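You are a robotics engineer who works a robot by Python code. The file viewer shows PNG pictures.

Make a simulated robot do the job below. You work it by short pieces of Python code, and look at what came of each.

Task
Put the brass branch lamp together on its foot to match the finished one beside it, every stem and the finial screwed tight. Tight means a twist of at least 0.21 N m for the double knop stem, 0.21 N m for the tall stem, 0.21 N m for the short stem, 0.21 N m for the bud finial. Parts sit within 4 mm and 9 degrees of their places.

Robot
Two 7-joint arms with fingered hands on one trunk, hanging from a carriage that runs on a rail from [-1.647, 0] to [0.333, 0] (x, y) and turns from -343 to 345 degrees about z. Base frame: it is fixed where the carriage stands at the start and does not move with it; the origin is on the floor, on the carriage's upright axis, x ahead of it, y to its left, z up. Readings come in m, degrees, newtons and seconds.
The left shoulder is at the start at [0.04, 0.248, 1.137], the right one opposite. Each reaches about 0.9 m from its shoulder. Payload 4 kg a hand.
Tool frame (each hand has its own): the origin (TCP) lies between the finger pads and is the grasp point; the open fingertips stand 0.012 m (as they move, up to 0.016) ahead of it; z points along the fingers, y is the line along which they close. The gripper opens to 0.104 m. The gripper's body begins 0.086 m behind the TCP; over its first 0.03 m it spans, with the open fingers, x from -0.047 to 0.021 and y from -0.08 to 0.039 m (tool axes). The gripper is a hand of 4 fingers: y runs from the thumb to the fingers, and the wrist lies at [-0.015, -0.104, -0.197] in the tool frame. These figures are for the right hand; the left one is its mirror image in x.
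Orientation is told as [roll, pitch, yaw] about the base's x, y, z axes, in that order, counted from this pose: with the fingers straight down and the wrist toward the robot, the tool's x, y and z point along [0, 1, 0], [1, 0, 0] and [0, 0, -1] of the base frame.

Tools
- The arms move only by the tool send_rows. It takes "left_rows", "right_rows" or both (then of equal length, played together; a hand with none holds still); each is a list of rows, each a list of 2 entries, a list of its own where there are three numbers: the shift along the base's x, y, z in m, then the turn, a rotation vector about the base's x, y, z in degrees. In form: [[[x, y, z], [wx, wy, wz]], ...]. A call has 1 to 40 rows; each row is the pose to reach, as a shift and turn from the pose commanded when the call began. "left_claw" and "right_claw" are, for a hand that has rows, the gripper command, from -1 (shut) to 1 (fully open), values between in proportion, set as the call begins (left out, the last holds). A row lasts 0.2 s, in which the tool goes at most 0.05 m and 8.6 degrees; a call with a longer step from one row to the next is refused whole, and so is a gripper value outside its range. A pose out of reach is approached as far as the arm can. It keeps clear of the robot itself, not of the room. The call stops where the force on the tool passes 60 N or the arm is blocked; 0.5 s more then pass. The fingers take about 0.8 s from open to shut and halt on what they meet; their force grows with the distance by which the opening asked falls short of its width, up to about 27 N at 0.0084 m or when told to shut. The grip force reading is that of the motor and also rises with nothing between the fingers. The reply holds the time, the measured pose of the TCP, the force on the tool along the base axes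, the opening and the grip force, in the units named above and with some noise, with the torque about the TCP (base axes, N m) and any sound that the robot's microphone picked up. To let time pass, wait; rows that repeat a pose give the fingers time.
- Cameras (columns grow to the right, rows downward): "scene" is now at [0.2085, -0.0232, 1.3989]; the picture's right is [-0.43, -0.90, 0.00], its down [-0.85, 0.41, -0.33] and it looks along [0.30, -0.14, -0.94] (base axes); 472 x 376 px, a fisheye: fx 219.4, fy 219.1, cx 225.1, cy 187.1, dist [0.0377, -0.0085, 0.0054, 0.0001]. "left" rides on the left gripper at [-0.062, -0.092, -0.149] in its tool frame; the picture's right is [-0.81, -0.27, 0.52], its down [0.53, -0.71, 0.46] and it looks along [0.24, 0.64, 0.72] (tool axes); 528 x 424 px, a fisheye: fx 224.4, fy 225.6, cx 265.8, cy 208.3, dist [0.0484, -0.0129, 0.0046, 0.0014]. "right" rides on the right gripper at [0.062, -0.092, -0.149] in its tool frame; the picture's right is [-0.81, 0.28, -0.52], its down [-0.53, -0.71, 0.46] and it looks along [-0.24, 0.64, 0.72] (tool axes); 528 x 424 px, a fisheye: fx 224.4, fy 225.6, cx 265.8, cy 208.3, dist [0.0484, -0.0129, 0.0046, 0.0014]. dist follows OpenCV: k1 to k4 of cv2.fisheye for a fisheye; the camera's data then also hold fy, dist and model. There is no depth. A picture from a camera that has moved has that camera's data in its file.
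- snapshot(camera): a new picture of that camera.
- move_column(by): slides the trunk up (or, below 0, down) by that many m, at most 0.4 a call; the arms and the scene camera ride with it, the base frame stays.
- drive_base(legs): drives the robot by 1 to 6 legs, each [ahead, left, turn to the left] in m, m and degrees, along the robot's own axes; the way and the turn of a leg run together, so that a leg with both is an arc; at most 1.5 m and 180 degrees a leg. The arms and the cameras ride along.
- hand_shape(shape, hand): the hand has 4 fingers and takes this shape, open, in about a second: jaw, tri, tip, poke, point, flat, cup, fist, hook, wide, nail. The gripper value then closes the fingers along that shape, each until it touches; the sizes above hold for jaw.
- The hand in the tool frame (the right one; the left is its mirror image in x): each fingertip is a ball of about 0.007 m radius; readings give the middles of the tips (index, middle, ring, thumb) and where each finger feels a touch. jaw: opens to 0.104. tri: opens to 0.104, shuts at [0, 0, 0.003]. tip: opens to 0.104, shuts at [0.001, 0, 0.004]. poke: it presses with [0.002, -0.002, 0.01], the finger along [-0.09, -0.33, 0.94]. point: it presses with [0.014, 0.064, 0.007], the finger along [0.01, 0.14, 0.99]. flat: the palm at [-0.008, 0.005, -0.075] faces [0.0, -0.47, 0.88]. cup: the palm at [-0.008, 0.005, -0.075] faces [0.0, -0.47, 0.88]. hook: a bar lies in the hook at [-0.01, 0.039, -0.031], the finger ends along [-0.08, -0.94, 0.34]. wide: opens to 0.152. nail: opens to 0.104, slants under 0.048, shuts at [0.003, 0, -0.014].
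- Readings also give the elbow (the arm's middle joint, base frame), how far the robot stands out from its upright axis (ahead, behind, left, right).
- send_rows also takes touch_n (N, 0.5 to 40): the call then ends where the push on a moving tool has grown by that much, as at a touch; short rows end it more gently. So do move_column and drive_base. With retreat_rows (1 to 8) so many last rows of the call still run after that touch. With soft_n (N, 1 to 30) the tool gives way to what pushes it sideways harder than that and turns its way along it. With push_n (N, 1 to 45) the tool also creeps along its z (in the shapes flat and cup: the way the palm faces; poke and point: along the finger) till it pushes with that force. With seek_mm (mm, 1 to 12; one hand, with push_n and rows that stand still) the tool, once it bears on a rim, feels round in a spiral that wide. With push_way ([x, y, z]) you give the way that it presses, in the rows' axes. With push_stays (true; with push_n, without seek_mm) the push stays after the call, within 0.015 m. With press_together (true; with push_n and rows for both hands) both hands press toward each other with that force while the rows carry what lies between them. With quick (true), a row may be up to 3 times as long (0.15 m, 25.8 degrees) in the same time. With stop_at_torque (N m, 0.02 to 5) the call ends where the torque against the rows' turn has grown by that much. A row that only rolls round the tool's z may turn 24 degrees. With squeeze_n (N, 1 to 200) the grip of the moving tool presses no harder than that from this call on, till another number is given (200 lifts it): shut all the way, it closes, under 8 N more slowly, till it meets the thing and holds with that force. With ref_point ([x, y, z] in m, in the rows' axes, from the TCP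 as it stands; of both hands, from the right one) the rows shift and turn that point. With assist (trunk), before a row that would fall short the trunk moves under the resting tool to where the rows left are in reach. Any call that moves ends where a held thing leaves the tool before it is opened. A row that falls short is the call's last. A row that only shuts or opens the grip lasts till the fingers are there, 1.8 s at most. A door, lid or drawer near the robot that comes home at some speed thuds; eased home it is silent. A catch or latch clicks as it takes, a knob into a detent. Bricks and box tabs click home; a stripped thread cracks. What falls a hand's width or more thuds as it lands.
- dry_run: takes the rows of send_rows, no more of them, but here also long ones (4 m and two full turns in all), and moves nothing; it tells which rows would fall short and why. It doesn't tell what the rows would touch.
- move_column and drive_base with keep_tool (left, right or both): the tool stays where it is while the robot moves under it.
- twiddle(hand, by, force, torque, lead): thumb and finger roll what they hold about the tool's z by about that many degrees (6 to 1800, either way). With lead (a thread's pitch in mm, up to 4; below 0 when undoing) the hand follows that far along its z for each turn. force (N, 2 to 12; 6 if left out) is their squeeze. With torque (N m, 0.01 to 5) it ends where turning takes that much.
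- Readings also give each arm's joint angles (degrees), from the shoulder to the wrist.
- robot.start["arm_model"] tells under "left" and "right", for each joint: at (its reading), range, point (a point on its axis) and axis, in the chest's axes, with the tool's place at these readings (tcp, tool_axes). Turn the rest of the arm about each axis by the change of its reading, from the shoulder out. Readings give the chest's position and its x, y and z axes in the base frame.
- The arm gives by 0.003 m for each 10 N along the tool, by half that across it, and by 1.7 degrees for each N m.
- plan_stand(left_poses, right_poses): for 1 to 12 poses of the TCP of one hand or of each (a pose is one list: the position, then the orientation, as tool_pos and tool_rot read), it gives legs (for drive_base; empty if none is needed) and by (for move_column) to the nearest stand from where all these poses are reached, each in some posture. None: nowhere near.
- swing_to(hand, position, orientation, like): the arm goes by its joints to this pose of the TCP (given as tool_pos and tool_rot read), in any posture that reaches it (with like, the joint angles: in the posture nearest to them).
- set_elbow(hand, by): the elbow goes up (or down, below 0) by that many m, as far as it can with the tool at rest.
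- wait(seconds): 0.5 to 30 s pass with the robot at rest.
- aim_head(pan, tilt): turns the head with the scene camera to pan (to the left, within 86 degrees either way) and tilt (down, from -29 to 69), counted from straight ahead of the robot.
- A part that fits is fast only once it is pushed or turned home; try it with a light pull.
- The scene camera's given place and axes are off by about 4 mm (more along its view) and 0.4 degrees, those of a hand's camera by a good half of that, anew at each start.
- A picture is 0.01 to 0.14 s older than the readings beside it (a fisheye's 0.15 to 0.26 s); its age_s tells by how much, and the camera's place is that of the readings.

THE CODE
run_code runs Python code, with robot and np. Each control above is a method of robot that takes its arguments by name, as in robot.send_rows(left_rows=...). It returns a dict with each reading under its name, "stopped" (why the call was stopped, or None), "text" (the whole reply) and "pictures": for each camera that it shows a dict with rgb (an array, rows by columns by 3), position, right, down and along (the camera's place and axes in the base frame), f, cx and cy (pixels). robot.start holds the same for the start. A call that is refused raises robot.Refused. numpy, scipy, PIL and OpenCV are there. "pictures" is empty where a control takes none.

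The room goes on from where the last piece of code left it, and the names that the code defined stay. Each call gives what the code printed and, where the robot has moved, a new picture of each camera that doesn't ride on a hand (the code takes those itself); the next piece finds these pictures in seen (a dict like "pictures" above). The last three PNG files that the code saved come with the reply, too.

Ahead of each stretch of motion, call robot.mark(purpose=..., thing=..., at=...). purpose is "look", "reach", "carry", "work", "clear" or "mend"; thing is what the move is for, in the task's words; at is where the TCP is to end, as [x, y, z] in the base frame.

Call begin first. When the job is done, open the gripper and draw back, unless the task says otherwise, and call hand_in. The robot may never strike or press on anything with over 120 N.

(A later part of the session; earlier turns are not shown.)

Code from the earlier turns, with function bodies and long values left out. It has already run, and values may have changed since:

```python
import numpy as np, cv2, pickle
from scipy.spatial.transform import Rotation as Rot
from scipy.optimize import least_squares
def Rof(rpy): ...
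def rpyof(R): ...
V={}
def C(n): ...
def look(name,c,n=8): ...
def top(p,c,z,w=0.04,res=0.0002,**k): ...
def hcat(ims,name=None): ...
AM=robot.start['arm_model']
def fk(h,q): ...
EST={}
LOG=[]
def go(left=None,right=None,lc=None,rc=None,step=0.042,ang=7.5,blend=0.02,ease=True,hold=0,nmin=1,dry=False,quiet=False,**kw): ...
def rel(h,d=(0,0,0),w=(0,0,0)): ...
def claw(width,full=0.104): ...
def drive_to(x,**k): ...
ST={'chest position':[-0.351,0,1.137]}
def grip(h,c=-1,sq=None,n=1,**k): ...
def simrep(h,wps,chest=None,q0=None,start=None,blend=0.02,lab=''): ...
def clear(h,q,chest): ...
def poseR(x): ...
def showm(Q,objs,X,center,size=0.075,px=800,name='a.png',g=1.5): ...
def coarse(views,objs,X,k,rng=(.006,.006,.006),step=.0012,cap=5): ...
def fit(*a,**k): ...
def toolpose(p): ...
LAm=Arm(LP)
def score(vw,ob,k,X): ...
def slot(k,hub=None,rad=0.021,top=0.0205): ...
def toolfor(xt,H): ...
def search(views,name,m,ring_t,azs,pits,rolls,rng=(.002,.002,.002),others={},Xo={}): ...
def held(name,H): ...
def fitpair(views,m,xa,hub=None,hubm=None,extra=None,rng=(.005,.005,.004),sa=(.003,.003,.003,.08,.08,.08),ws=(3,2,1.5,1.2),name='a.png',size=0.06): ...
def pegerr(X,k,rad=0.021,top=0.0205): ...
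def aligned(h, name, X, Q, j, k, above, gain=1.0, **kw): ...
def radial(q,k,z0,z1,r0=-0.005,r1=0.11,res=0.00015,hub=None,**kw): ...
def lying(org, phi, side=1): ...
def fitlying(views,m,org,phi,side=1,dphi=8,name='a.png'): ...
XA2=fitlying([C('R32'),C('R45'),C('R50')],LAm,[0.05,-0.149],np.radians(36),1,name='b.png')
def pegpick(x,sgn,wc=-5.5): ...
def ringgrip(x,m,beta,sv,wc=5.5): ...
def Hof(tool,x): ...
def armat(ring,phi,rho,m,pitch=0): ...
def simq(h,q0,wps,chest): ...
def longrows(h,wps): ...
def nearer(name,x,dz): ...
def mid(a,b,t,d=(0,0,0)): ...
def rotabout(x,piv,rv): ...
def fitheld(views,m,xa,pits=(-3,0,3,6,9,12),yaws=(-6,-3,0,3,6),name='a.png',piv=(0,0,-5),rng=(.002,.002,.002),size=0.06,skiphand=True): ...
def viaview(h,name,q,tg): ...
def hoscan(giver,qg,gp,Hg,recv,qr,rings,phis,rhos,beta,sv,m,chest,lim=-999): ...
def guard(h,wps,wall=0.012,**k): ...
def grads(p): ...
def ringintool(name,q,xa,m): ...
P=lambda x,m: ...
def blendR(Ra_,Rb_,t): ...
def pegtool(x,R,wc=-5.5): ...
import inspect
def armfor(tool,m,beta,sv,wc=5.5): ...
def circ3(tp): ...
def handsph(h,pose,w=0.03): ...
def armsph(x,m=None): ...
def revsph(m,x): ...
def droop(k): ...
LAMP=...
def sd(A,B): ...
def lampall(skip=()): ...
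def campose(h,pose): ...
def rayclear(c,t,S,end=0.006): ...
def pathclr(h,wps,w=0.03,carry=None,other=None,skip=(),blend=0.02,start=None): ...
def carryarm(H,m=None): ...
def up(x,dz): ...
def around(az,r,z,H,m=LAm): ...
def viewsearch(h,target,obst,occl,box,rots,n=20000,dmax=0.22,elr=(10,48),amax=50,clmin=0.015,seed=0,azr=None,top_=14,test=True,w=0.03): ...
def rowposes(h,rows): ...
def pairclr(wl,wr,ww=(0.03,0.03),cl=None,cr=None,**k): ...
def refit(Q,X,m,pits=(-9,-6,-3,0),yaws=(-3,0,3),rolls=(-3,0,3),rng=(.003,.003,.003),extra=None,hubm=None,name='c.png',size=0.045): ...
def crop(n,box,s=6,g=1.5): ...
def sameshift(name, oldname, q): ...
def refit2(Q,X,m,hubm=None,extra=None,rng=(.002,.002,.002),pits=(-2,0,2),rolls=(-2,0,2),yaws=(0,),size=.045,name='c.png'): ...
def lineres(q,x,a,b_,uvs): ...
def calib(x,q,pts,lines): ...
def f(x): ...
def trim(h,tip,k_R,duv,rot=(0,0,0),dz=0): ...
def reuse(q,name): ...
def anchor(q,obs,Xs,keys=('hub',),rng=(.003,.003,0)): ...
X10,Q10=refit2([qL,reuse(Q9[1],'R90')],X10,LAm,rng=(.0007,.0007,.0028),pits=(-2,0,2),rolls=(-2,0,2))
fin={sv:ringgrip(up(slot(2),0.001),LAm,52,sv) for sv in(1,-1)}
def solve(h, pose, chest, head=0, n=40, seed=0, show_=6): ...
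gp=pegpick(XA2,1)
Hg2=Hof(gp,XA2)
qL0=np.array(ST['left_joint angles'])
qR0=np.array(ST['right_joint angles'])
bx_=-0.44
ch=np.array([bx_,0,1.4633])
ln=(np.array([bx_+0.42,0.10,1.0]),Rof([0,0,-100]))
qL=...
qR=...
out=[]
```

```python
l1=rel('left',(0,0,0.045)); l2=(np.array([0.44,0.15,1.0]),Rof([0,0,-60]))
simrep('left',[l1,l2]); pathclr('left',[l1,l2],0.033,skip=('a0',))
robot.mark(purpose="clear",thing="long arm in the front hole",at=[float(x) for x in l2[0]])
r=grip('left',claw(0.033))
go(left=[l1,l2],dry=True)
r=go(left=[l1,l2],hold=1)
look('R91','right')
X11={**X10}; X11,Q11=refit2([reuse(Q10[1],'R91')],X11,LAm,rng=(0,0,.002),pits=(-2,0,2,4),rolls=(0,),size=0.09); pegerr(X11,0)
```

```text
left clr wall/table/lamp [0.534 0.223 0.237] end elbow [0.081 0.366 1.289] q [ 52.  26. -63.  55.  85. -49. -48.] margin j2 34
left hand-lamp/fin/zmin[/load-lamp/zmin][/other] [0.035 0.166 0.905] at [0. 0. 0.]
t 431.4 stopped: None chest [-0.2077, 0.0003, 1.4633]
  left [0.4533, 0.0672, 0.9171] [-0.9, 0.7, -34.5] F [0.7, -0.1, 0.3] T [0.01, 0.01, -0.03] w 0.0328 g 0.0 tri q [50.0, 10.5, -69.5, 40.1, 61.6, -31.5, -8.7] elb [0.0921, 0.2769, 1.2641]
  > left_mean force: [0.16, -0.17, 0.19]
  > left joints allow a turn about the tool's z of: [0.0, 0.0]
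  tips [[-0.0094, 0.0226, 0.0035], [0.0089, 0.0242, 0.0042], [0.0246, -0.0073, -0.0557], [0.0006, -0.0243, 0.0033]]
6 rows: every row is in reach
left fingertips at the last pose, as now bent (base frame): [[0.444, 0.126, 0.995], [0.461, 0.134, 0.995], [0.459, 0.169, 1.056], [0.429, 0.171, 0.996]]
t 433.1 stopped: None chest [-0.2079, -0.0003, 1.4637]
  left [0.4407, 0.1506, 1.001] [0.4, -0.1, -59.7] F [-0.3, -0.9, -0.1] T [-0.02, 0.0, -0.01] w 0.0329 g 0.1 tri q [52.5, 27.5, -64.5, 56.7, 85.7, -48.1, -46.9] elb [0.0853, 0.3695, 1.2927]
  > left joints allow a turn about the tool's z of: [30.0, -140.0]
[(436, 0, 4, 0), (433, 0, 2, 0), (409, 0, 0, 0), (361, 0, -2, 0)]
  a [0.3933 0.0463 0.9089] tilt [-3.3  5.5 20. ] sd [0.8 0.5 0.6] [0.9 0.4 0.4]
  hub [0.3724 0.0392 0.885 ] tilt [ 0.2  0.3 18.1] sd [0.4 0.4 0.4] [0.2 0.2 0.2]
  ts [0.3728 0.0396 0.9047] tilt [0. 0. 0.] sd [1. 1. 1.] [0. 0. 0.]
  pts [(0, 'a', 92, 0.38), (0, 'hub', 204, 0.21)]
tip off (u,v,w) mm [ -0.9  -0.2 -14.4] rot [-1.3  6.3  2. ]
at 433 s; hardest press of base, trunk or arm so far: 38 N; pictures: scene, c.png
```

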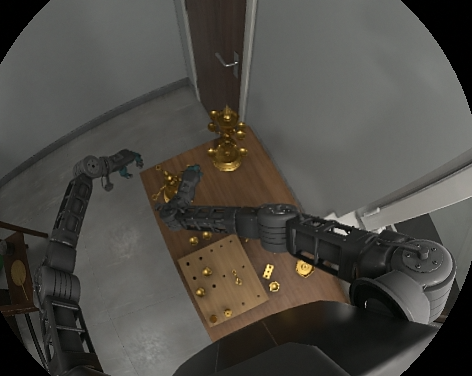

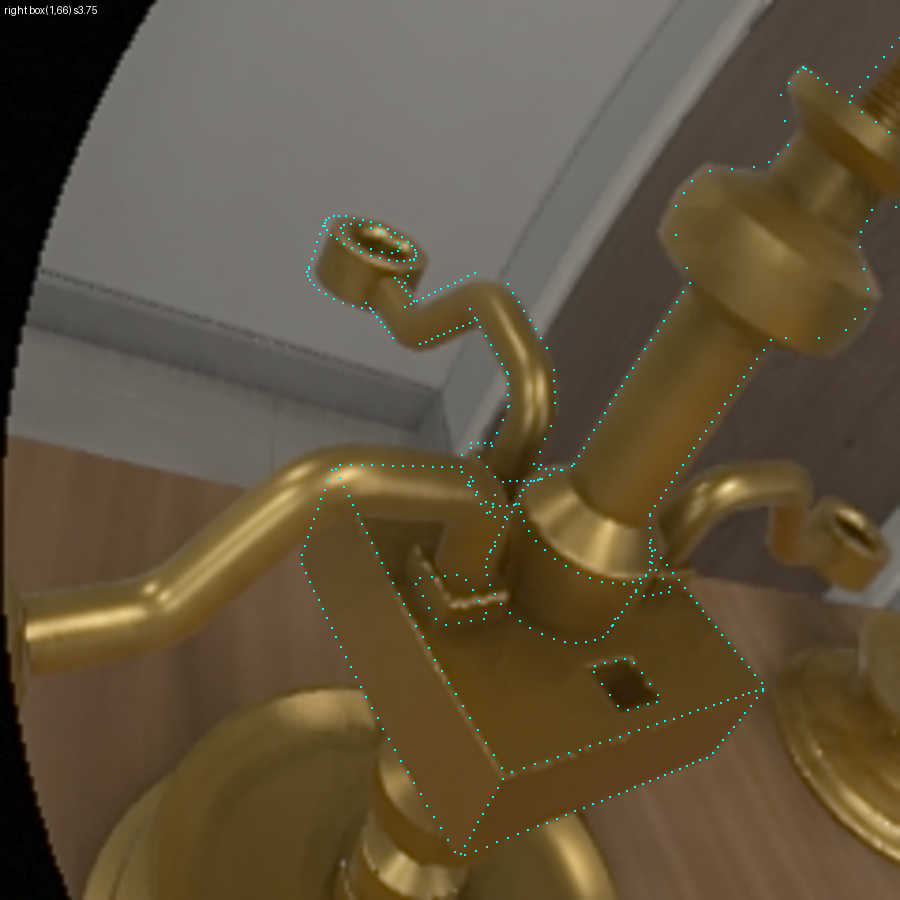

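```python
pathclr('left',[rel('left',(-0.233,0,0))],0.033); pathclr('right',[rel('right',(-0.233,0,0))],0.033)
robot.mark(purpose="reach",thing="last long arm",at=[float(x) for x in gp[0]])
r=drive_to(-0.44)
prep=(gp[0]+[0,0,0.045],gp[1])
wr=[(np.array([0.075,-0.12,0.87]),Rof([0,-10,5])),prep]
guard('right',wr); go(right=wr,dry=True)
xh=armat([-0.44+0.35,0.0,0.90],172,35,LAm,0); rcv=ringgrip(xh,LAm,52,1); print(rcv[0],rpyof(rcv[1])); gv=toolfor(xh,Hg2); print(gv[0],rpyof(gv[1]))
lw=(rcv[0]-rcv[1][:,2]*0.06+[0,0.02,0],rcv[1])
wl=[mid(EST['left'],lw,0.5,d=(0,0.02,0.02)),lw]
simrep('left',wl); go(left=wl,dry=True)
pairclr(wl,wr,(0.036,0.03))
```

```text
left hand-lamp/fin/zmin[/load-lamp/zmin][/other] [0.055 0.242 0.989] at [0.34 0.19 0.  ]
right hand-lamp/fin/zmin[/load-lamp/zmin][/other] [0.022 0.056 0.895] at [0. 0. 0.]
t 435.1 stopped: None chest [-0.4374, -0.0002, 1.4636]
  left [0.2097, 0.1501, 0.9997] [0.4, 0.0, -59.6] F [-0.3, 0.3, -0.9] T [-0.03, 0.02, 0.02] w 0.0329 g 0.1 tri q [52.6, 27.4, -64.6, 56.7, 85.6, -48.1, -46.7] elb [-0.1489, 0.3723, 1.2918]
  right [0.1155, -0.0552, 0.9155] [-4.9, -31.0, -40.7] F [-0.8, 0.9, 0.5] T [0.03, 0.0, 0.02] w 0.0323 g 0.1 tri q [34.4, -8.6, -75.6, 41.9, -30.9, -89.9, 113.4] elb [-0.2168, -0.1707, 1.2075]
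right clr [0.052 0.111 0.309] q [  44.   35. -100.   72.   -3.  -13.   72.] elb [-0.207 -0.411  1.255] margin j2 14 min|j6| 13
13 rows: every row is in reach
right fingertips at the last pose, as now bent (base frame): [[0.058, -0.126, 0.812], [0.068, -0.141, 0.811], [0.051, -0.174, 0.868], [0.027, -0.161, 0.808]]
[-0.0898  0.0014  0.902 ] [  23.3204  -26.8711 -141.6446]
[-0.0213 -0.0198  0.8916] [-65.308   0.    172.   ]
 left clr wall/table/lamp [0.553 0.182 0.421] end elbow [-0.252  0.398  1.214] q [  27.   32.  -59.   76.  113.  -77. -129.] margin j6 38
13 rows: left hand would fall short: row 8, 9, 10, 11, 12, 13 (row 8: the arm would meet the other arm; short by 0.022 m and 6.0 degrees; the last pose is in reach with the trunk moved by 0.05 m; with assist the robot looks for a place from which the rows are in reach)
left fingertips at the last pose, as now bent (base frame): [[-0.107, 0.046, 0.955], [-0.095, 0.035, 0.962], [-0.058, 0.076, 1.003], [-0.068, 0.067, 0.938]]
13 rows; hand-hand [138 132 125 119 117 120 124 131 137 144 154 165 169]
at 435 s; hardest press of base, trunk or arm so far: 38 N; pictures: scene
```

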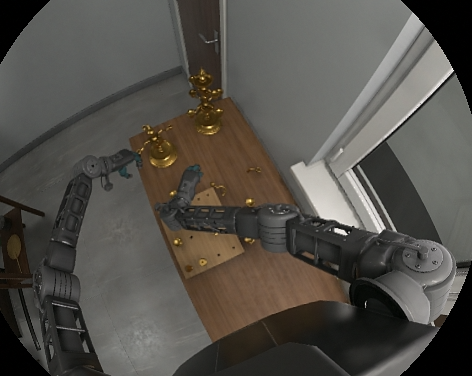

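```python
prep=(gp[0]+[0,0,0.032],gp[1])
wr=[(np.array([0.075,-0.12,0.86]),Rof([0,-10,5])),prep]
guard('right',wr); d=go(left=wl,right=wr,dry=True)
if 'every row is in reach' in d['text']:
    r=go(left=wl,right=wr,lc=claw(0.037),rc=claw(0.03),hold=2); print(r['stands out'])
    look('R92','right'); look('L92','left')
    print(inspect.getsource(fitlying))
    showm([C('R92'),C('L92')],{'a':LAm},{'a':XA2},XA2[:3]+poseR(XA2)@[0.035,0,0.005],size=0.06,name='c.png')
```

```text
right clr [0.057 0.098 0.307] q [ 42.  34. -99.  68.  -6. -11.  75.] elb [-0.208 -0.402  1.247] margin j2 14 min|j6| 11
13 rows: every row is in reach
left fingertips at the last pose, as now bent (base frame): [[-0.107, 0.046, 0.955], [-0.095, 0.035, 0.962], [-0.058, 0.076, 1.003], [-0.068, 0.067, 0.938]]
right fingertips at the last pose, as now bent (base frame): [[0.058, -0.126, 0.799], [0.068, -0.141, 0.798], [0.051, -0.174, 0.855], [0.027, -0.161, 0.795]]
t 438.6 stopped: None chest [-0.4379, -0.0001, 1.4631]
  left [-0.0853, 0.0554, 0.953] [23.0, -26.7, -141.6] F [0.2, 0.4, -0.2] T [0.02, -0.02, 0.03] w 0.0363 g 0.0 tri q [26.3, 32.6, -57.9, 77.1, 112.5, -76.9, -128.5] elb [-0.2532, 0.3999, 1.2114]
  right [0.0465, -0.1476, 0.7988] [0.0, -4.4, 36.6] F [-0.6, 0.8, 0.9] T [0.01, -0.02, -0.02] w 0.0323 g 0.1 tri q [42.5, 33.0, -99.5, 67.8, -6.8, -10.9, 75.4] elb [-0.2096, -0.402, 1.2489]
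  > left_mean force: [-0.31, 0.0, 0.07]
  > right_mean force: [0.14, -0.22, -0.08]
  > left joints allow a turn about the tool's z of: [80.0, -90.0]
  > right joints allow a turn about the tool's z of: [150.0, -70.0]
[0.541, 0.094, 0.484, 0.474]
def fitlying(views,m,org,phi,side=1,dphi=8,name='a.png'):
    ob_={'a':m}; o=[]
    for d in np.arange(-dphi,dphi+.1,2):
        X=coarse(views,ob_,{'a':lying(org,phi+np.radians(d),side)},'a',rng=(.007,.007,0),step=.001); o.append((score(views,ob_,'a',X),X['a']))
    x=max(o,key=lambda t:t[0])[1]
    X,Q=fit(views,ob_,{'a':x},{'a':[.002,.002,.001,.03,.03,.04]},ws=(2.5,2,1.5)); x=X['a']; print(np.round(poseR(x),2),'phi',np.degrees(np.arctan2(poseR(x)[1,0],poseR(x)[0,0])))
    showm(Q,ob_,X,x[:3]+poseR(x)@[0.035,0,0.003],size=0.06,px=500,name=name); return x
at 439 s; hardest press of base, trunk or arm so far: 38 N; pictures: scene, c.png
```

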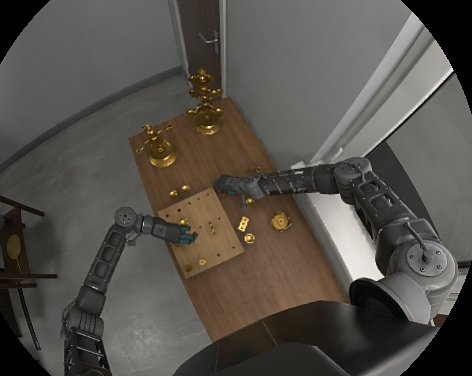

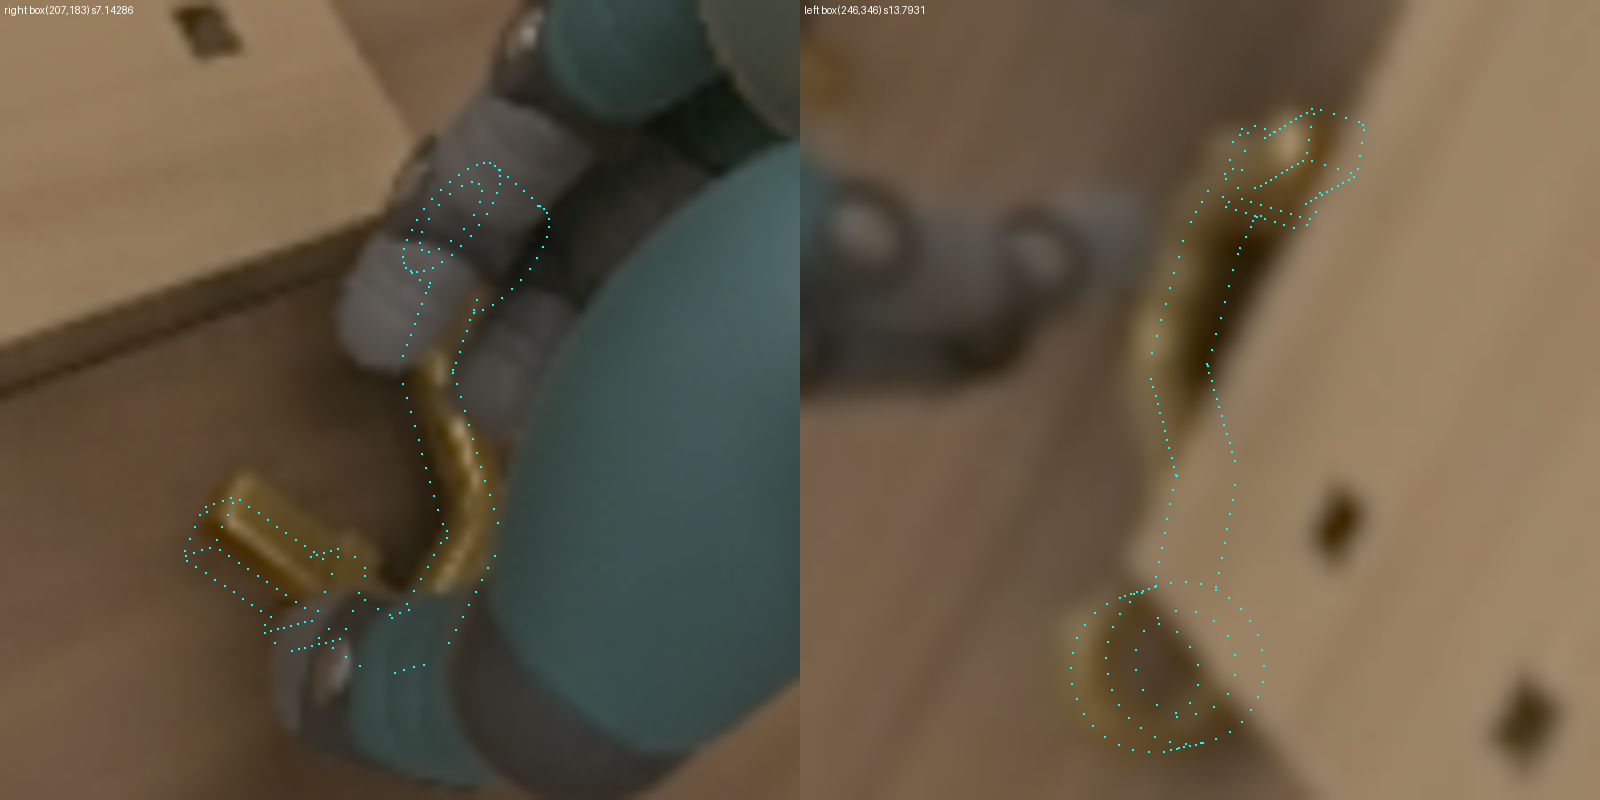

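```python
q=C('R92'); ob1={'a':LAm}
Xc=coarse([q],ob1,{'a':XA2+np.r_[0.0025,0.0015,0,0,0,0]},'a',rng=(.002,.002,0),step=.0005)
Xf,Qf=fit([q],ob1,Xc,{'a':[.002,.002,.0003,.01,.01,.03]},ws=(2,1.5,1.2),vs=(1e-6,1e-4),skiphand=True)
showm(Qf,ob1,Xf,XA2[:3]+poseR(XA2)@[0.015,0,0.0],size=0.04,name='c.png'); print(Xf['a']-XA2)
print(EST['right'][0],toolpose(V['R92'])[0])
```

```text
a [ 0.0522 -0.1504  0.7629] tilt [79.5 61.2 42.2] sd [0.3 0.2 0.3] [0.5 0.5 0.9]
  pts [(0, 'a', 77, 0.37)]
[ 0.0028  0.002   0.     -0.0011  0.0022  0.004 ]
[ 0.0461 -0.148   0.7992] [ 0.0455 -0.1489  0.7968]
at 439 s; hardest press of base, trunk or arm so far: 38 N; pictures: c.png
```

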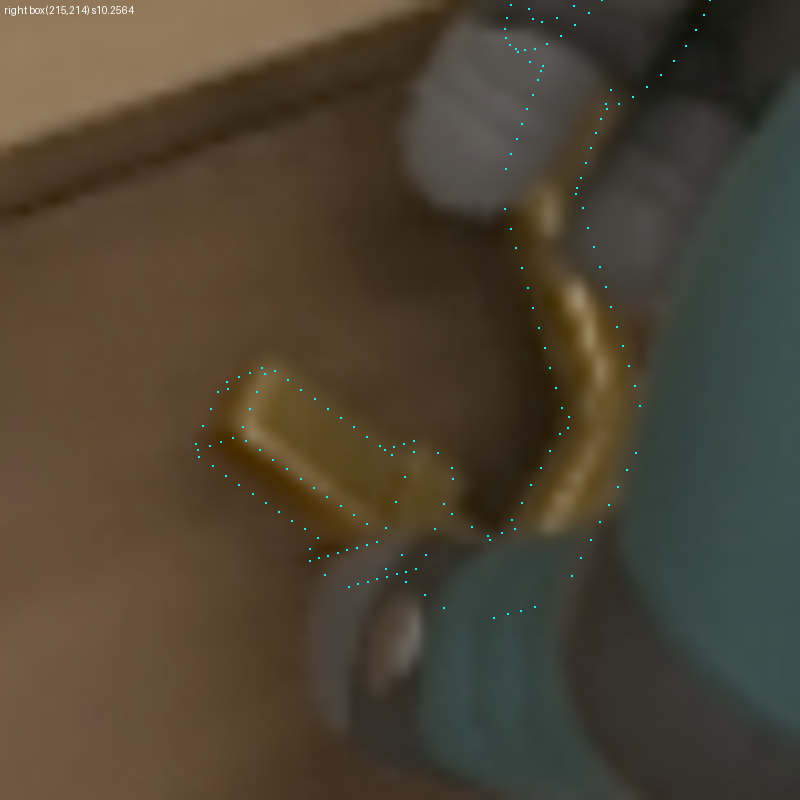

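```python
XA2n=Xf['a'].copy(); XA2n[:2]+=[0.0012,0.0011]
gp=pegpick(XA2n,1); print(gp[0])
r=go(right=[(np.r_[gp[0][:2],0.780],gp[1])],step=0.015,quiet=True)
r=go(right=[(np.r_[gp[0][:2],0.766],gp[1])],step=0.003,ease=False,touch_n=2.5)
look('R93','right'); q=C('R93')
Xc=coarse([q],ob1,{'a':XA2n},'a',rng=(.003,.003,0),step=.0005)
Xf,Qf=fit([q],ob1,Xc,{'a':[.002,.002,.0003,.01,.01,.03]},ws=(2,1.5,1.2),vs=(1e-6,1e-4),skiphand=True)
showm(Qf,ob1,Xf,XA2[:3]+poseR(XA2)@[0.015,0,0.0],size=0.04,name='c.png'); print(Xf['a']-XA2n)
Hg=Hof(toolpose(V['R93']),Xf['a']); print('peg in right',np.round((Hg[0]+Hg[1]@[0,0,-0.0055])*1e3,1))
```

```text
[ 0.0499 -0.1452  0.7674]
t 440.7 stopped: stopped in row 4 (right hand): the force on the tool changed by as much as was asked; the commanded pose now lies on the row's line, as far along as the tool got chest [-0.4377, -0.0009, 1.4636]
  right [0.0507, -0.1442, 0.7745] [0.2, -4.5, 36.5] F [0.1, -0.6, 0.0] T [-0.03, 0.02, -0.02] w 0.0323 g 0.2 tri q [38.9, 28.5, -95.8, 59.2, -9.1, -7.1, 74.7] elb [-0.2163, -0.3783, 1.2265]
  > right_touch: [-, -, -, [0.0024, -0.0267, 0.0121]]
  > right joints allow a turn about the tool's z of: [130.0, -60.0]
  > stopped in row 4 (right hand): the force on the tool changed by as much as was asked; the commanded pose now lies on the row's line, as far along as the tool got
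  a [ 0.0526 -0.1499  0.7629] tilt [79.5 61.2 43.1] sd [0.3 0.2 0.3] [0.5 0.6 1.4]
  pts [(0, 'a', 70, 0.36)]
[-0.0008 -0.0006  0.     -0.     -0.0005  0.0171]
peg in right [-0.2 -1.1  8.6]
at 441 s; hardest press of base, trunk or arm so far: 38 N; pictures: scene, c.png
```

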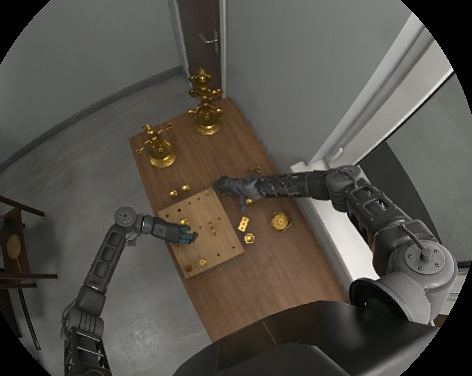

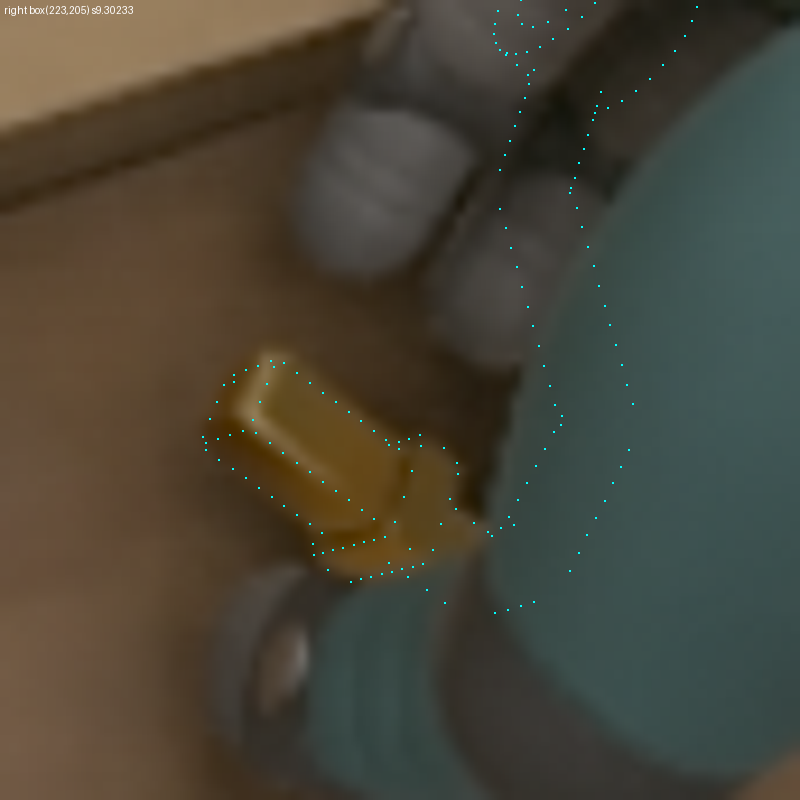

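```python
tg=(EST['right'][0]+[0,0,-0.0018],Rof([0,-1.8,36.8]))
r=go(right=[tg],rc=claw(0.02),hold=1,quiet=True); print(r.get('right_touch'),r['right_force'])
r=grip('right',-1,sq=10,n=2)
robot.mark(purpose="carry",thing="last long arm to the left hand",at=[float(x) for x in gv[0]])
r=go(right=[rel('right',(0.004,-0.004,0.03))],step=0.015,hold=2)
look('R94','right'); look('L94','left')
xa,Q=fitheld([C('R94'),C('L94')],LAm,held('R94',(Hg[0]+[0,0,-0.002],Hg[1])),pits=(-4,0,4),yaws=(-6,-3,0,3,6),name='c.png')
Hg=Hof(toolpose(V['R94']),xa); print('peg in right',np.round((Hg[0]+Hg[1]@[0,0,-0.0055])*1e3,1)); print(np.round(Hg[1],2))
```

```text
[None, [-0.009, 0.0072, 0.0023], None, [-0.0023, -0.0034, 0.0001]] [-0.2, -0.9, 0.0]
t 442.7 stopped: None chest [-0.4377, -0.0009, 1.4637]
  right [0.0512, -0.144, 0.773] [-0.3, -1.8, 37.1] F [0.1, 0.5, 2.5] T [-0.05, 0.0, -0.01] w 0.0128 g 9.9 tri q [43.8, 27.1, -104.0, 58.6, -3.3, -8.1, 75.6] elb [-0.1951, -0.3703, 1.2405]
  > right_mean force: [0.15, 0.26, 0.54]
  > right_touch: [[0.0084, 0.0064, 0.0029], [-0.0084, 0.0052, 0.0035], -, [-0.0017, -0.0038, 0.0007]]
  > right joints allow a turn about the tool's z of: [120.0, -50.0]
  tips [[0.0074, 0.011, 0.0033], [-0.0089, 0.0116, 0.0034], [-0.0245, -0.0049, -0.0661], [0.0011, -0.0093, 0.0009]]
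t 444.3 stopped: stopped in row 6 (right hand): the held thing left the tool; the commanded pose is now the measured one chest [-0.4378, -0.0009, 1.4636]
  right [0.0541, -0.1494, 0.8021] [-0.3, -1.8, 37.1] F [-0.4, 0.5, 0.1] T [-0.01, 0.02, 0.0] w 0.0004 g 3.8 tri q [49.1, 31.0, -108.3, 66.8, 1.0, -11.3, 75.0] elb [-0.1847, -0.3956, 1.2664]
  > right_mean force: [-0.42, -0.2, 0.3]
  > right joints allow a turn about the tool's z of: [130.0, -70.0]
  > stopped in row 6 (right hand): the held thing left the tool; the commanded pose is now the measured one
[(72, 4, -6), (57, 0, -6), (54, 4, -3), (38, 0, -3)]
  a [ 0.0545 -0.1544  0.7936] tilt [76.4 65.6 40.1] sd [1.3 1.  1.6] [2.2 2.9 2.7]
  pts [(0, 'a', 18, 0.19), (1, 'a', 6, 0.42)]
peg in right [ 1.6 -3.2  8. ]
[[ 0.06 -0.19 -0.98]
 [ 1.    0.06  0.05]
 [ 0.04 -0.98  0.19]]
at 444 s; hardest press of base, trunk or arm so far: 38 N; pictures: scene, c.png
```

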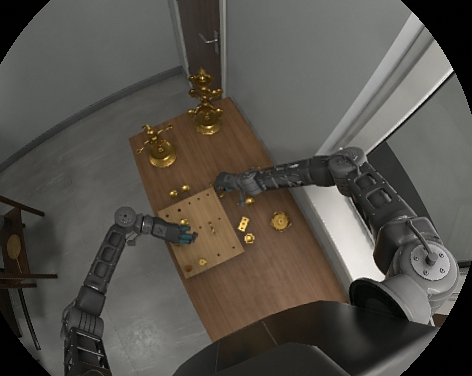

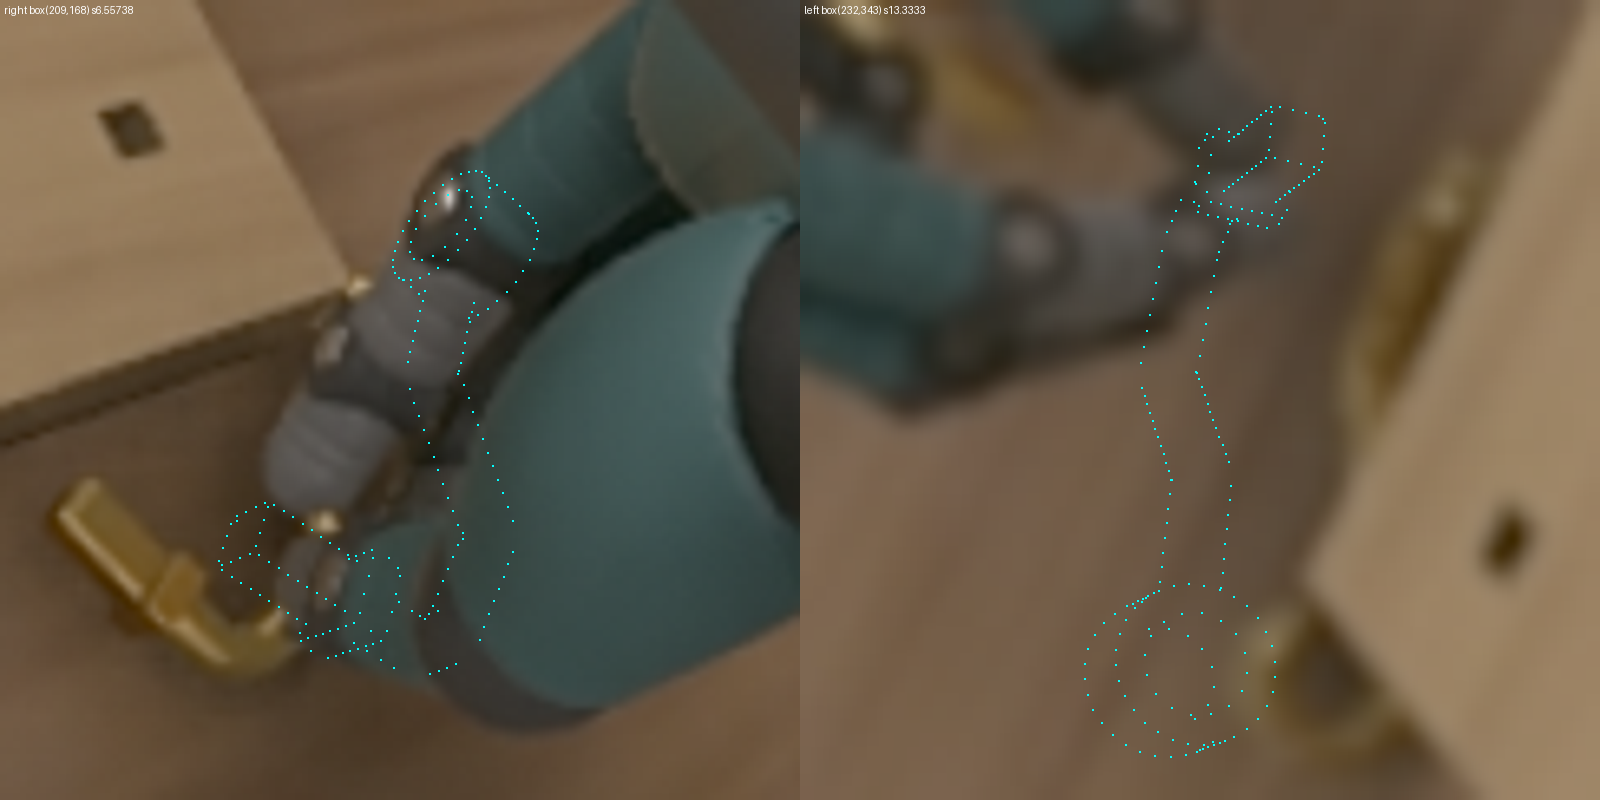

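```python
print(LOG[-3]['text'])
for i,l in enumerate(LOG):
    if l.get('right_touch') and l['right_width']<0.014 and l['right_tool_pos'][2]<0.80: print(i,l['clock'],l['right_tool_pos'],l['right_tool_rot'],l['right_width'],l['right_finger_force'],l['right_fingertips'],l['right_touch'],l['right_force'])
    if l.get('left_touch') and l['left_width']<0.014 and l['left_tool_pos'][2]<0.80: print('L',i,l['clock'],l['left_tool_pos'],l['left_tool_rot'],l['left_width'],l['left_finger_force'],l['left_fingertips'],l['left_touch'],l['left_force'])
q=C('R94'); o=[]
for dy in np.radians([-12,-8,-4,0,4,8,12]):
    x0=lying(XA2n[:2],np.radians(37)+dy); Xc=coarse([q],ob1,{'a':x0},'a',rng=(.012,.012,0),step=.001); o.append((score([q],ob1,'a',Xc),Xc))
Xc=max(o,key=lambda t:t[0])[1]
Xf,Qf=fit([q],ob1,Xc,{'a':[.002,.002,.0003,.01,.01,.05]},ws=(2,1.5,1.2),vs=(1e-6,1e-4),skiphand=True)
showm([q,C('L94')],ob1,Xf,XA2[:3]+poseR(XA2)@[0.035,0,0.0],size=0.06,name='c.png'); print(Xf['a']-XA2n)
```

```text
clock: 441.8
left_tool_pos: [-0.0855, 0.0553, 0.953]
left_tool_rot: [23.1, -26.9, -141.5]
left_force: [0.7, -0.6, 0.5]
left_torque: [0.01, -0.02, -0.03]
left_width: 0.0363
left_finger_force: 0.1
left_shape: tri
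left_fingertips: [[-0.009, 0.0254, 0.0042], [0.0094, 0.0257, 0.0042], [0.0246, -0.0073, -0.0557], [0.0004, -0.0264, 0.0031]]
left_joint angles: [26.3, 32.6, -57.9, 77.1, 112.5, -76.9, -128.4]
left_elbow: [-0.2532, 0.3999, 1.2114]
right_tool_pos: [0.0507, -0.1451, 0.7734]
right_tool_rot: [-0.3, -1.8, 37.1]
right_force: [-0.2, -0.9, 0.0]
right_torque: [-0.04, -0.02, -0.01]
right_width: 0.0202
right_finger_force: 6.1
right_shape: tri
right_fingertips: [[0.0078, 0.014, 0.0027], [-0.0088, 0.0112, 0.0016], [-0.0248, -0.0064, -0.0588], [0.0013, -0.0086, -0.0006]]
right_touch: [-, [-0.009, 0.0072, 0.0023], -, [-0.0023, -0.0034, 0.0001]]
right_joint angles: [43.8, 27.0, -104.0, 58.5, -3.3, -8.1, 75.6]
right_elbow: [-0.1951, -0.3703, 1.2405]
right joints allow a turn about the tool's z of: [120.0, -50.0]
trunk travel left (down, up): [-0.585, 0.178]
robot x, y, heading: [-0.4416, -0.0013, -0.6]
stands out: [0.541, 0.094, 0.484, 0.445]
chest position: [-0.4379, -0.0009, 1.4636]
chest axes: [[1.0, -0.0071, -0.0001], [0.0071, 1.0, 0.0], [0.0001, 0.0, 1.0]]
head pan, tilt: [-25.6, 70.7]
hardest press of base, trunk or arm so far: 38 N
stops so far: 1
107 332.5 [-0.0036, -0.0305, 0.7958] [0.2, -0.3, -84.1] 0.0131 5.9 [[0.0079, 0.0143, 0.0039], [-0.0091, 0.0125, 0.0046], [-0.0258, -0.007, -0.0581], [0.0003, -0.017, 0.0029]] [[0.0049, 0.0096, 0.0038], [-0.0059, 0.0093, 0.0044], None, [-0.0004, -0.0125, 0.0049]] [0.1, 0.6, 1.2]
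L 107 332.5 [0.2072, 0.1353, 0.773] [-3.3, 2.5, -43.8] 0.0136 7.0 [[-0.0088, 0.0121, 0.0033], [0.0075, 0.0145, 0.0044], [0.0254, -0.0072, -0.06], [0.0002, -0.0163, 0.0029]] [[-0.0064, 0.0074, 0.0035], [0.0069, 0.009, 0.0028], None, [0.0007, -0.0108, 0.0028]] [0.5, -0.5, -0.5]
L 124 364.3 [0.2529, 0.0078, 0.7727] [-0.1, -3.5, -37.3] 0.0045 8.8 [[-0.0089, 0.0107, 0.0038], [0.0078, 0.0088, 0.0039], [0.0247, -0.0068, -0.0558], [-0.0007, -0.01, 0.0027]] [[-0.0086, 0.005, 0.0045], [0.0081, 0.0038, 0.0037], None, [0.0008, -0.0049, 0.003]] [-0.4, 0.1, 0.2]
139 393.2 [0.2717, -0.1791, 0.7723] [-0.1, 2.1, -37.5] 0.0026 10.3 [[0.0089, 0.0069, 0.0039], [-0.0075, 0.0059, 0.0044], [-0.0253, -0.0073, -0.0607], [-0.0002, -0.0119, 0.0029]] [[0.0082, 0.0027, 0.0049], [-0.0084, 0.0009, 0.0037], None, [0.0001, -0.0069, 0.0033]] [-0.1, -0.3, 1.1]
171 442.7 [0.0512, -0.144, 0.773] [-0.3, -1.8, 37.1] 0.0128 9.9 [[0.0074, 0.011, 0.0033], [-0.0089, 0.0116, 0.0034], [-0.0245, -0.0049, -0.0661], [0.0011, -0.0093, 0.0009]] [[0.0084, 0.0064, 0.0029], [-0.0084, 0.0052, 0.0035], None, [-0.0017, -0.0038, 0.0007]] [0.1, 0.5, 2.5]
  a [ 0.0482 -0.1393  0.7633] tilt [88.2 48.7 33.6] sd [0.3 0.2 0.3] [0.5 0.5 1.1]
  pts [(0, 'a', 97, 0.32)]
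[-0.0052  0.01    0.0004  0.1528 -0.218  -0.1498]
at 444 s; hardest press of base, trunk or arm so far: 38 N; pictures: c.png
```

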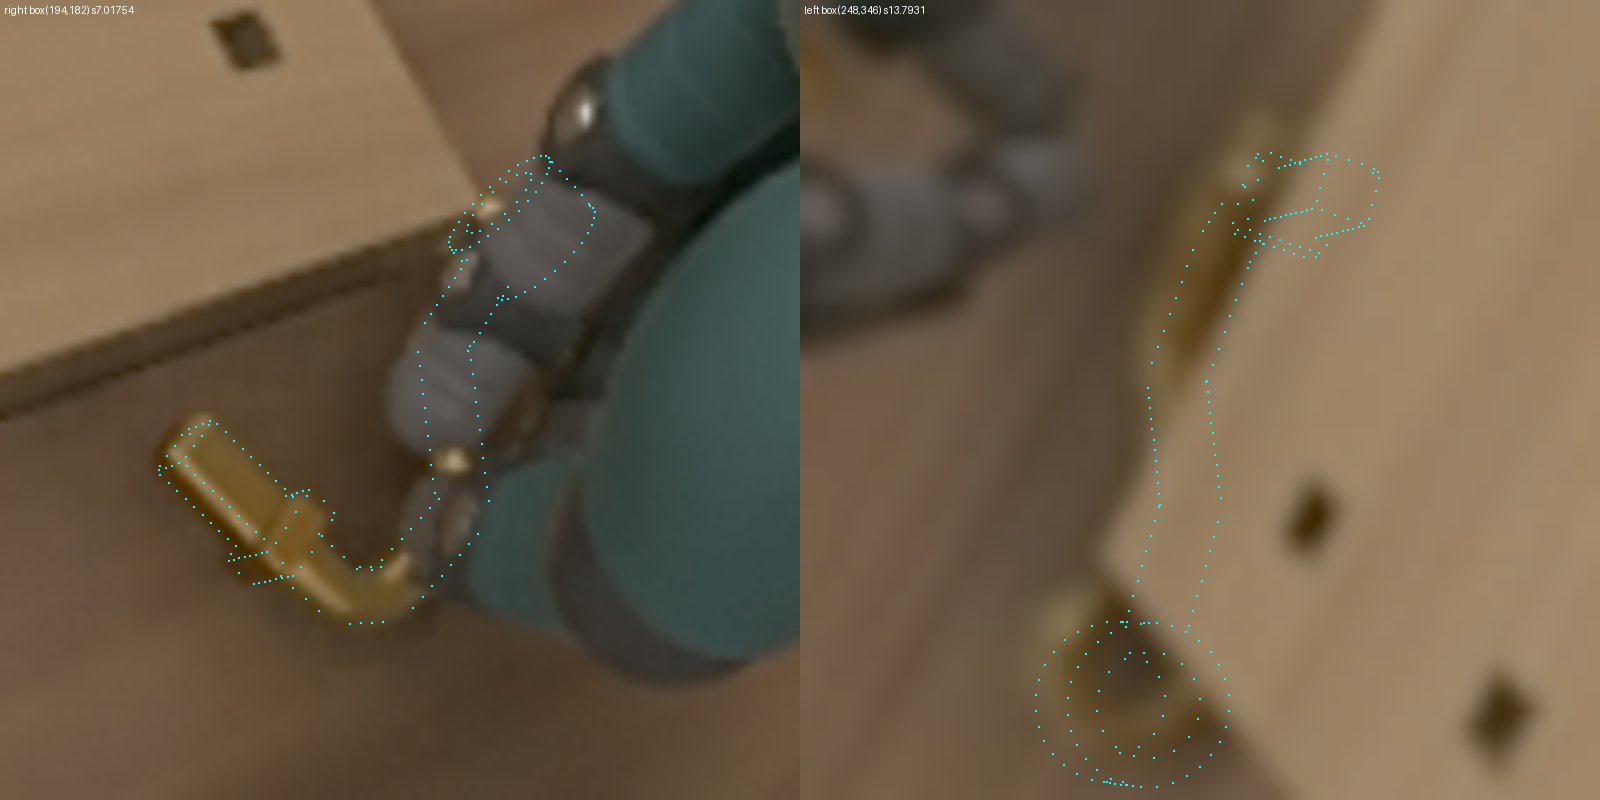

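```python
for i in list(range(121,127))+list(range(136,142))+[168,169]:
    l=LOG[i]; h='left' if i<130 else 'right'
    print(i,l['clock'],l[h+'_tool_pos'],l[h+'_tool_rot'],l[h+'_width'],l[h+'_finger_force'],[np.round(np.array(l[h+'_fingertips'][j])*1e3,1).tolist() for j in(0,1,3)],l.get(h+'_touch'),l[h+'_force'],(l['stopped'] or '')[:20])
```

```text
121 360.4 [0.2536, 0.0066, 0.795] [0.2, -3.5, -37.9] 0.0265 0.1 [[-8.5, 21.0, 3.9], [8.4, 20.1, 4.6], [0.0, -22.1, 2.3]] None [0.8, -0.4, 0.6] 
122 361.7 [0.2519, 0.008, 0.7751] [0.1, -3.6, -37.3] 0.0265 0.0 [[-8.5, 21.0, 3.9], [8.4, 20.1, 4.6], [0.0, -22.1, 2.3]] None [0.2, 0.0, -0.9] 
123 363.0 [0.253, 0.0075, 0.773] [-0.1, -3.5, -37.3] 0.0264 0.1 [[-8.5, 21.0, 3.9], [8.4, 20.1, 4.6], [0.0, -22.1, 2.3]] [None, None, None, [-0.0042, -0.0254, 0.0123]] [0.0, 0.4, 0.6] stopped in row 4 (le
124 364.3 [0.2529, 0.0078, 0.7727] [-0.1, -3.5, -37.3] 0.0045 8.8 [[-8.9, 10.7, 3.8], [7.8, 8.8, 3.9], [-0.7, -10.0, 2.7]] [[-0.0086, 0.005, 0.0045], [0.0081, 0.0038, 0.0037], None, [0.0008, -0.0049, 0.003]] [-0.4, 0.1, 0.2] 
125 365.7 [0.2489, 0.0113, 0.8093] [-0.1, -3.5, -37.3] 0.0024 10.0 [[-8.9, 10.7, 3.8], [8.6, 8.7, 4.7], [0.0, -8.9, 2.5]] [[-0.0091, 0.006, 0.004], [0.0086, 0.0042, 0.0041], None, [0.0002, -0.0041, 0.0043]] [0.9, -0.5, -1.2] 
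126 368.9 [0.1632, 0.1497, 0.8905] [-60.0, -1.8, -51.9] 0.0033 9.9 [[-8.6, 10.4, 4.1], [10.4, 7.7, 4.3], [0.0, -10.0, 2.7]] [[-0.0089, 0.0055, 0.0033], [0.0087, 0.0024, 0.0028], None, [0.0003, -0.0048, 0.0045]] [0.6, -0.2, -1.0] 
136 388.9 [0.2721, -0.181, 0.7954] [0.1, 4.1, -37.5] 0.0313 0.1 [[8.1, 22.3, 4.2], [-7.5, 22.8, 4.0], [-0.9, -23.3, 3.2]] None [-1.3, -0.7, 0.5] 
137 390.1 [0.2712, -0.1788, 0.7753] [-0.1, 2.1, -37.5] 0.0268 0.0 [[8.6, 19.6, 3.9], [-7.5, 19.8, 4.3], [0.2, -21.1, 2.2]] None [-0.4, 0.0, -0.6] 
138 391.4 [0.2716, -0.1787, 0.7721] [-0.1, 2.1, -37.5] 0.0273 0.0 [[8.6, 19.6, 3.9], [-7.5, 19.8, 4.3], [0.2, -21.1, 2.2]] [[0.0111, 0.0211, 0.0123], None, None, None] [-0.5, 0.5, 1.0] stopped in row 4 (ri
139 393.2 [0.2717, -0.1791, 0.7723] [-0.1, 2.1, -37.5] 0.0026 10.3 [[8.9, 6.9, 3.9], [-7.5, 5.9, 4.4], [-0.2, -11.9, 2.9]] [[0.0082, 0.0027, 0.0049], [-0.0084, 0.0009, 0.0037], None, [0.0001, -0.0069, 0.0033]] [-0.1, -0.3, 1.1] 
140 396.2 [0.2262, 0.0179, 0.8777] [47.7, 4.4, -47.7] 0.0033 9.8 [[8.9, 6.9, 3.9], [-7.5, 5.9, 4.4], [-0.2, -11.9, 2.9]] [[0.0083, 0.002, 0.0038], [-0.0074, 0.0009, 0.0038], None, [0.0006, -0.0067, 0.0033]] [-0.1, -0.3, -0.5] 
141 397.8 [0.2261, 0.0181, 0.8773] [47.7, 4.4, -47.7] 0.0033 10.2 [[8.9, 6.9, 3.9], [-7.5, 5.9, 4.4], [-0.2, -11.9, 2.9]] [[0.0086, 0.0023, 0.0042], [-0.0086, 0.0009, 0.0039], None, [-0.0002, -0.0065, 0.0034]] [0.2, -0.3, -0.4] 
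168 439.4 [0.049, -0.1445, 0.7799] [0.1, -4.4, 36.6] 0.0323 0.2 [[9.4, 23.3, 2.5], [-8.4, 22.1, 4.5], [-0.6, -23.2, 2.4]] None [0.4, -0.2, 0.8] 
169 440.7 [0.0507, -0.1442, 0.7745] [0.2, -4.5, 36.5] 0.0323 0.2 [[9.4, 23.3, 2.5], [-8.4, 22.1, 4.5], [-0.6, -23.2, 2.4]] [None, None, None, [0.0024, -0.0267, 0.0121]] [0.1, -0.6, 0.0] stopped in row 4 (ri
at 444 s; hardest press of base, trunk or arm so far: 38 N; pictures: none, as the robot has not moved
```

```python
XA2b=Xf['a']; Rb=poseR(XA2b); print(np.round(Rb,2),np.degrees(np.arctan2(Rb[1,0],Rb[0,0])), XA2b[:3]+Rb@[0.0708,0,0.0065])
hcat([top(C('R94'),[0.065,-0.125],0.783,w=0.05,res=0.00012,grid=0.01),top(C('R94'),[0.065,-0.125],0.765,w=0.05,res=0.00012,grid=0.01)],'c.png')
hcat([crop('R94',(170,150,330,310),5),crop('L94',(220,320,330,420),8)],'b.png')
```

```text
[[ 0.88  0.02  0.47]
 [ 0.47 -0.2  -0.86]
 [ 0.08  0.98 -0.19]] 28.036634648045222 [ 0.1136 -0.1117  0.7677]
at 444 s; hardest press of base, trunk or arm so far: 38 N; pictures: c.png, b.png
```

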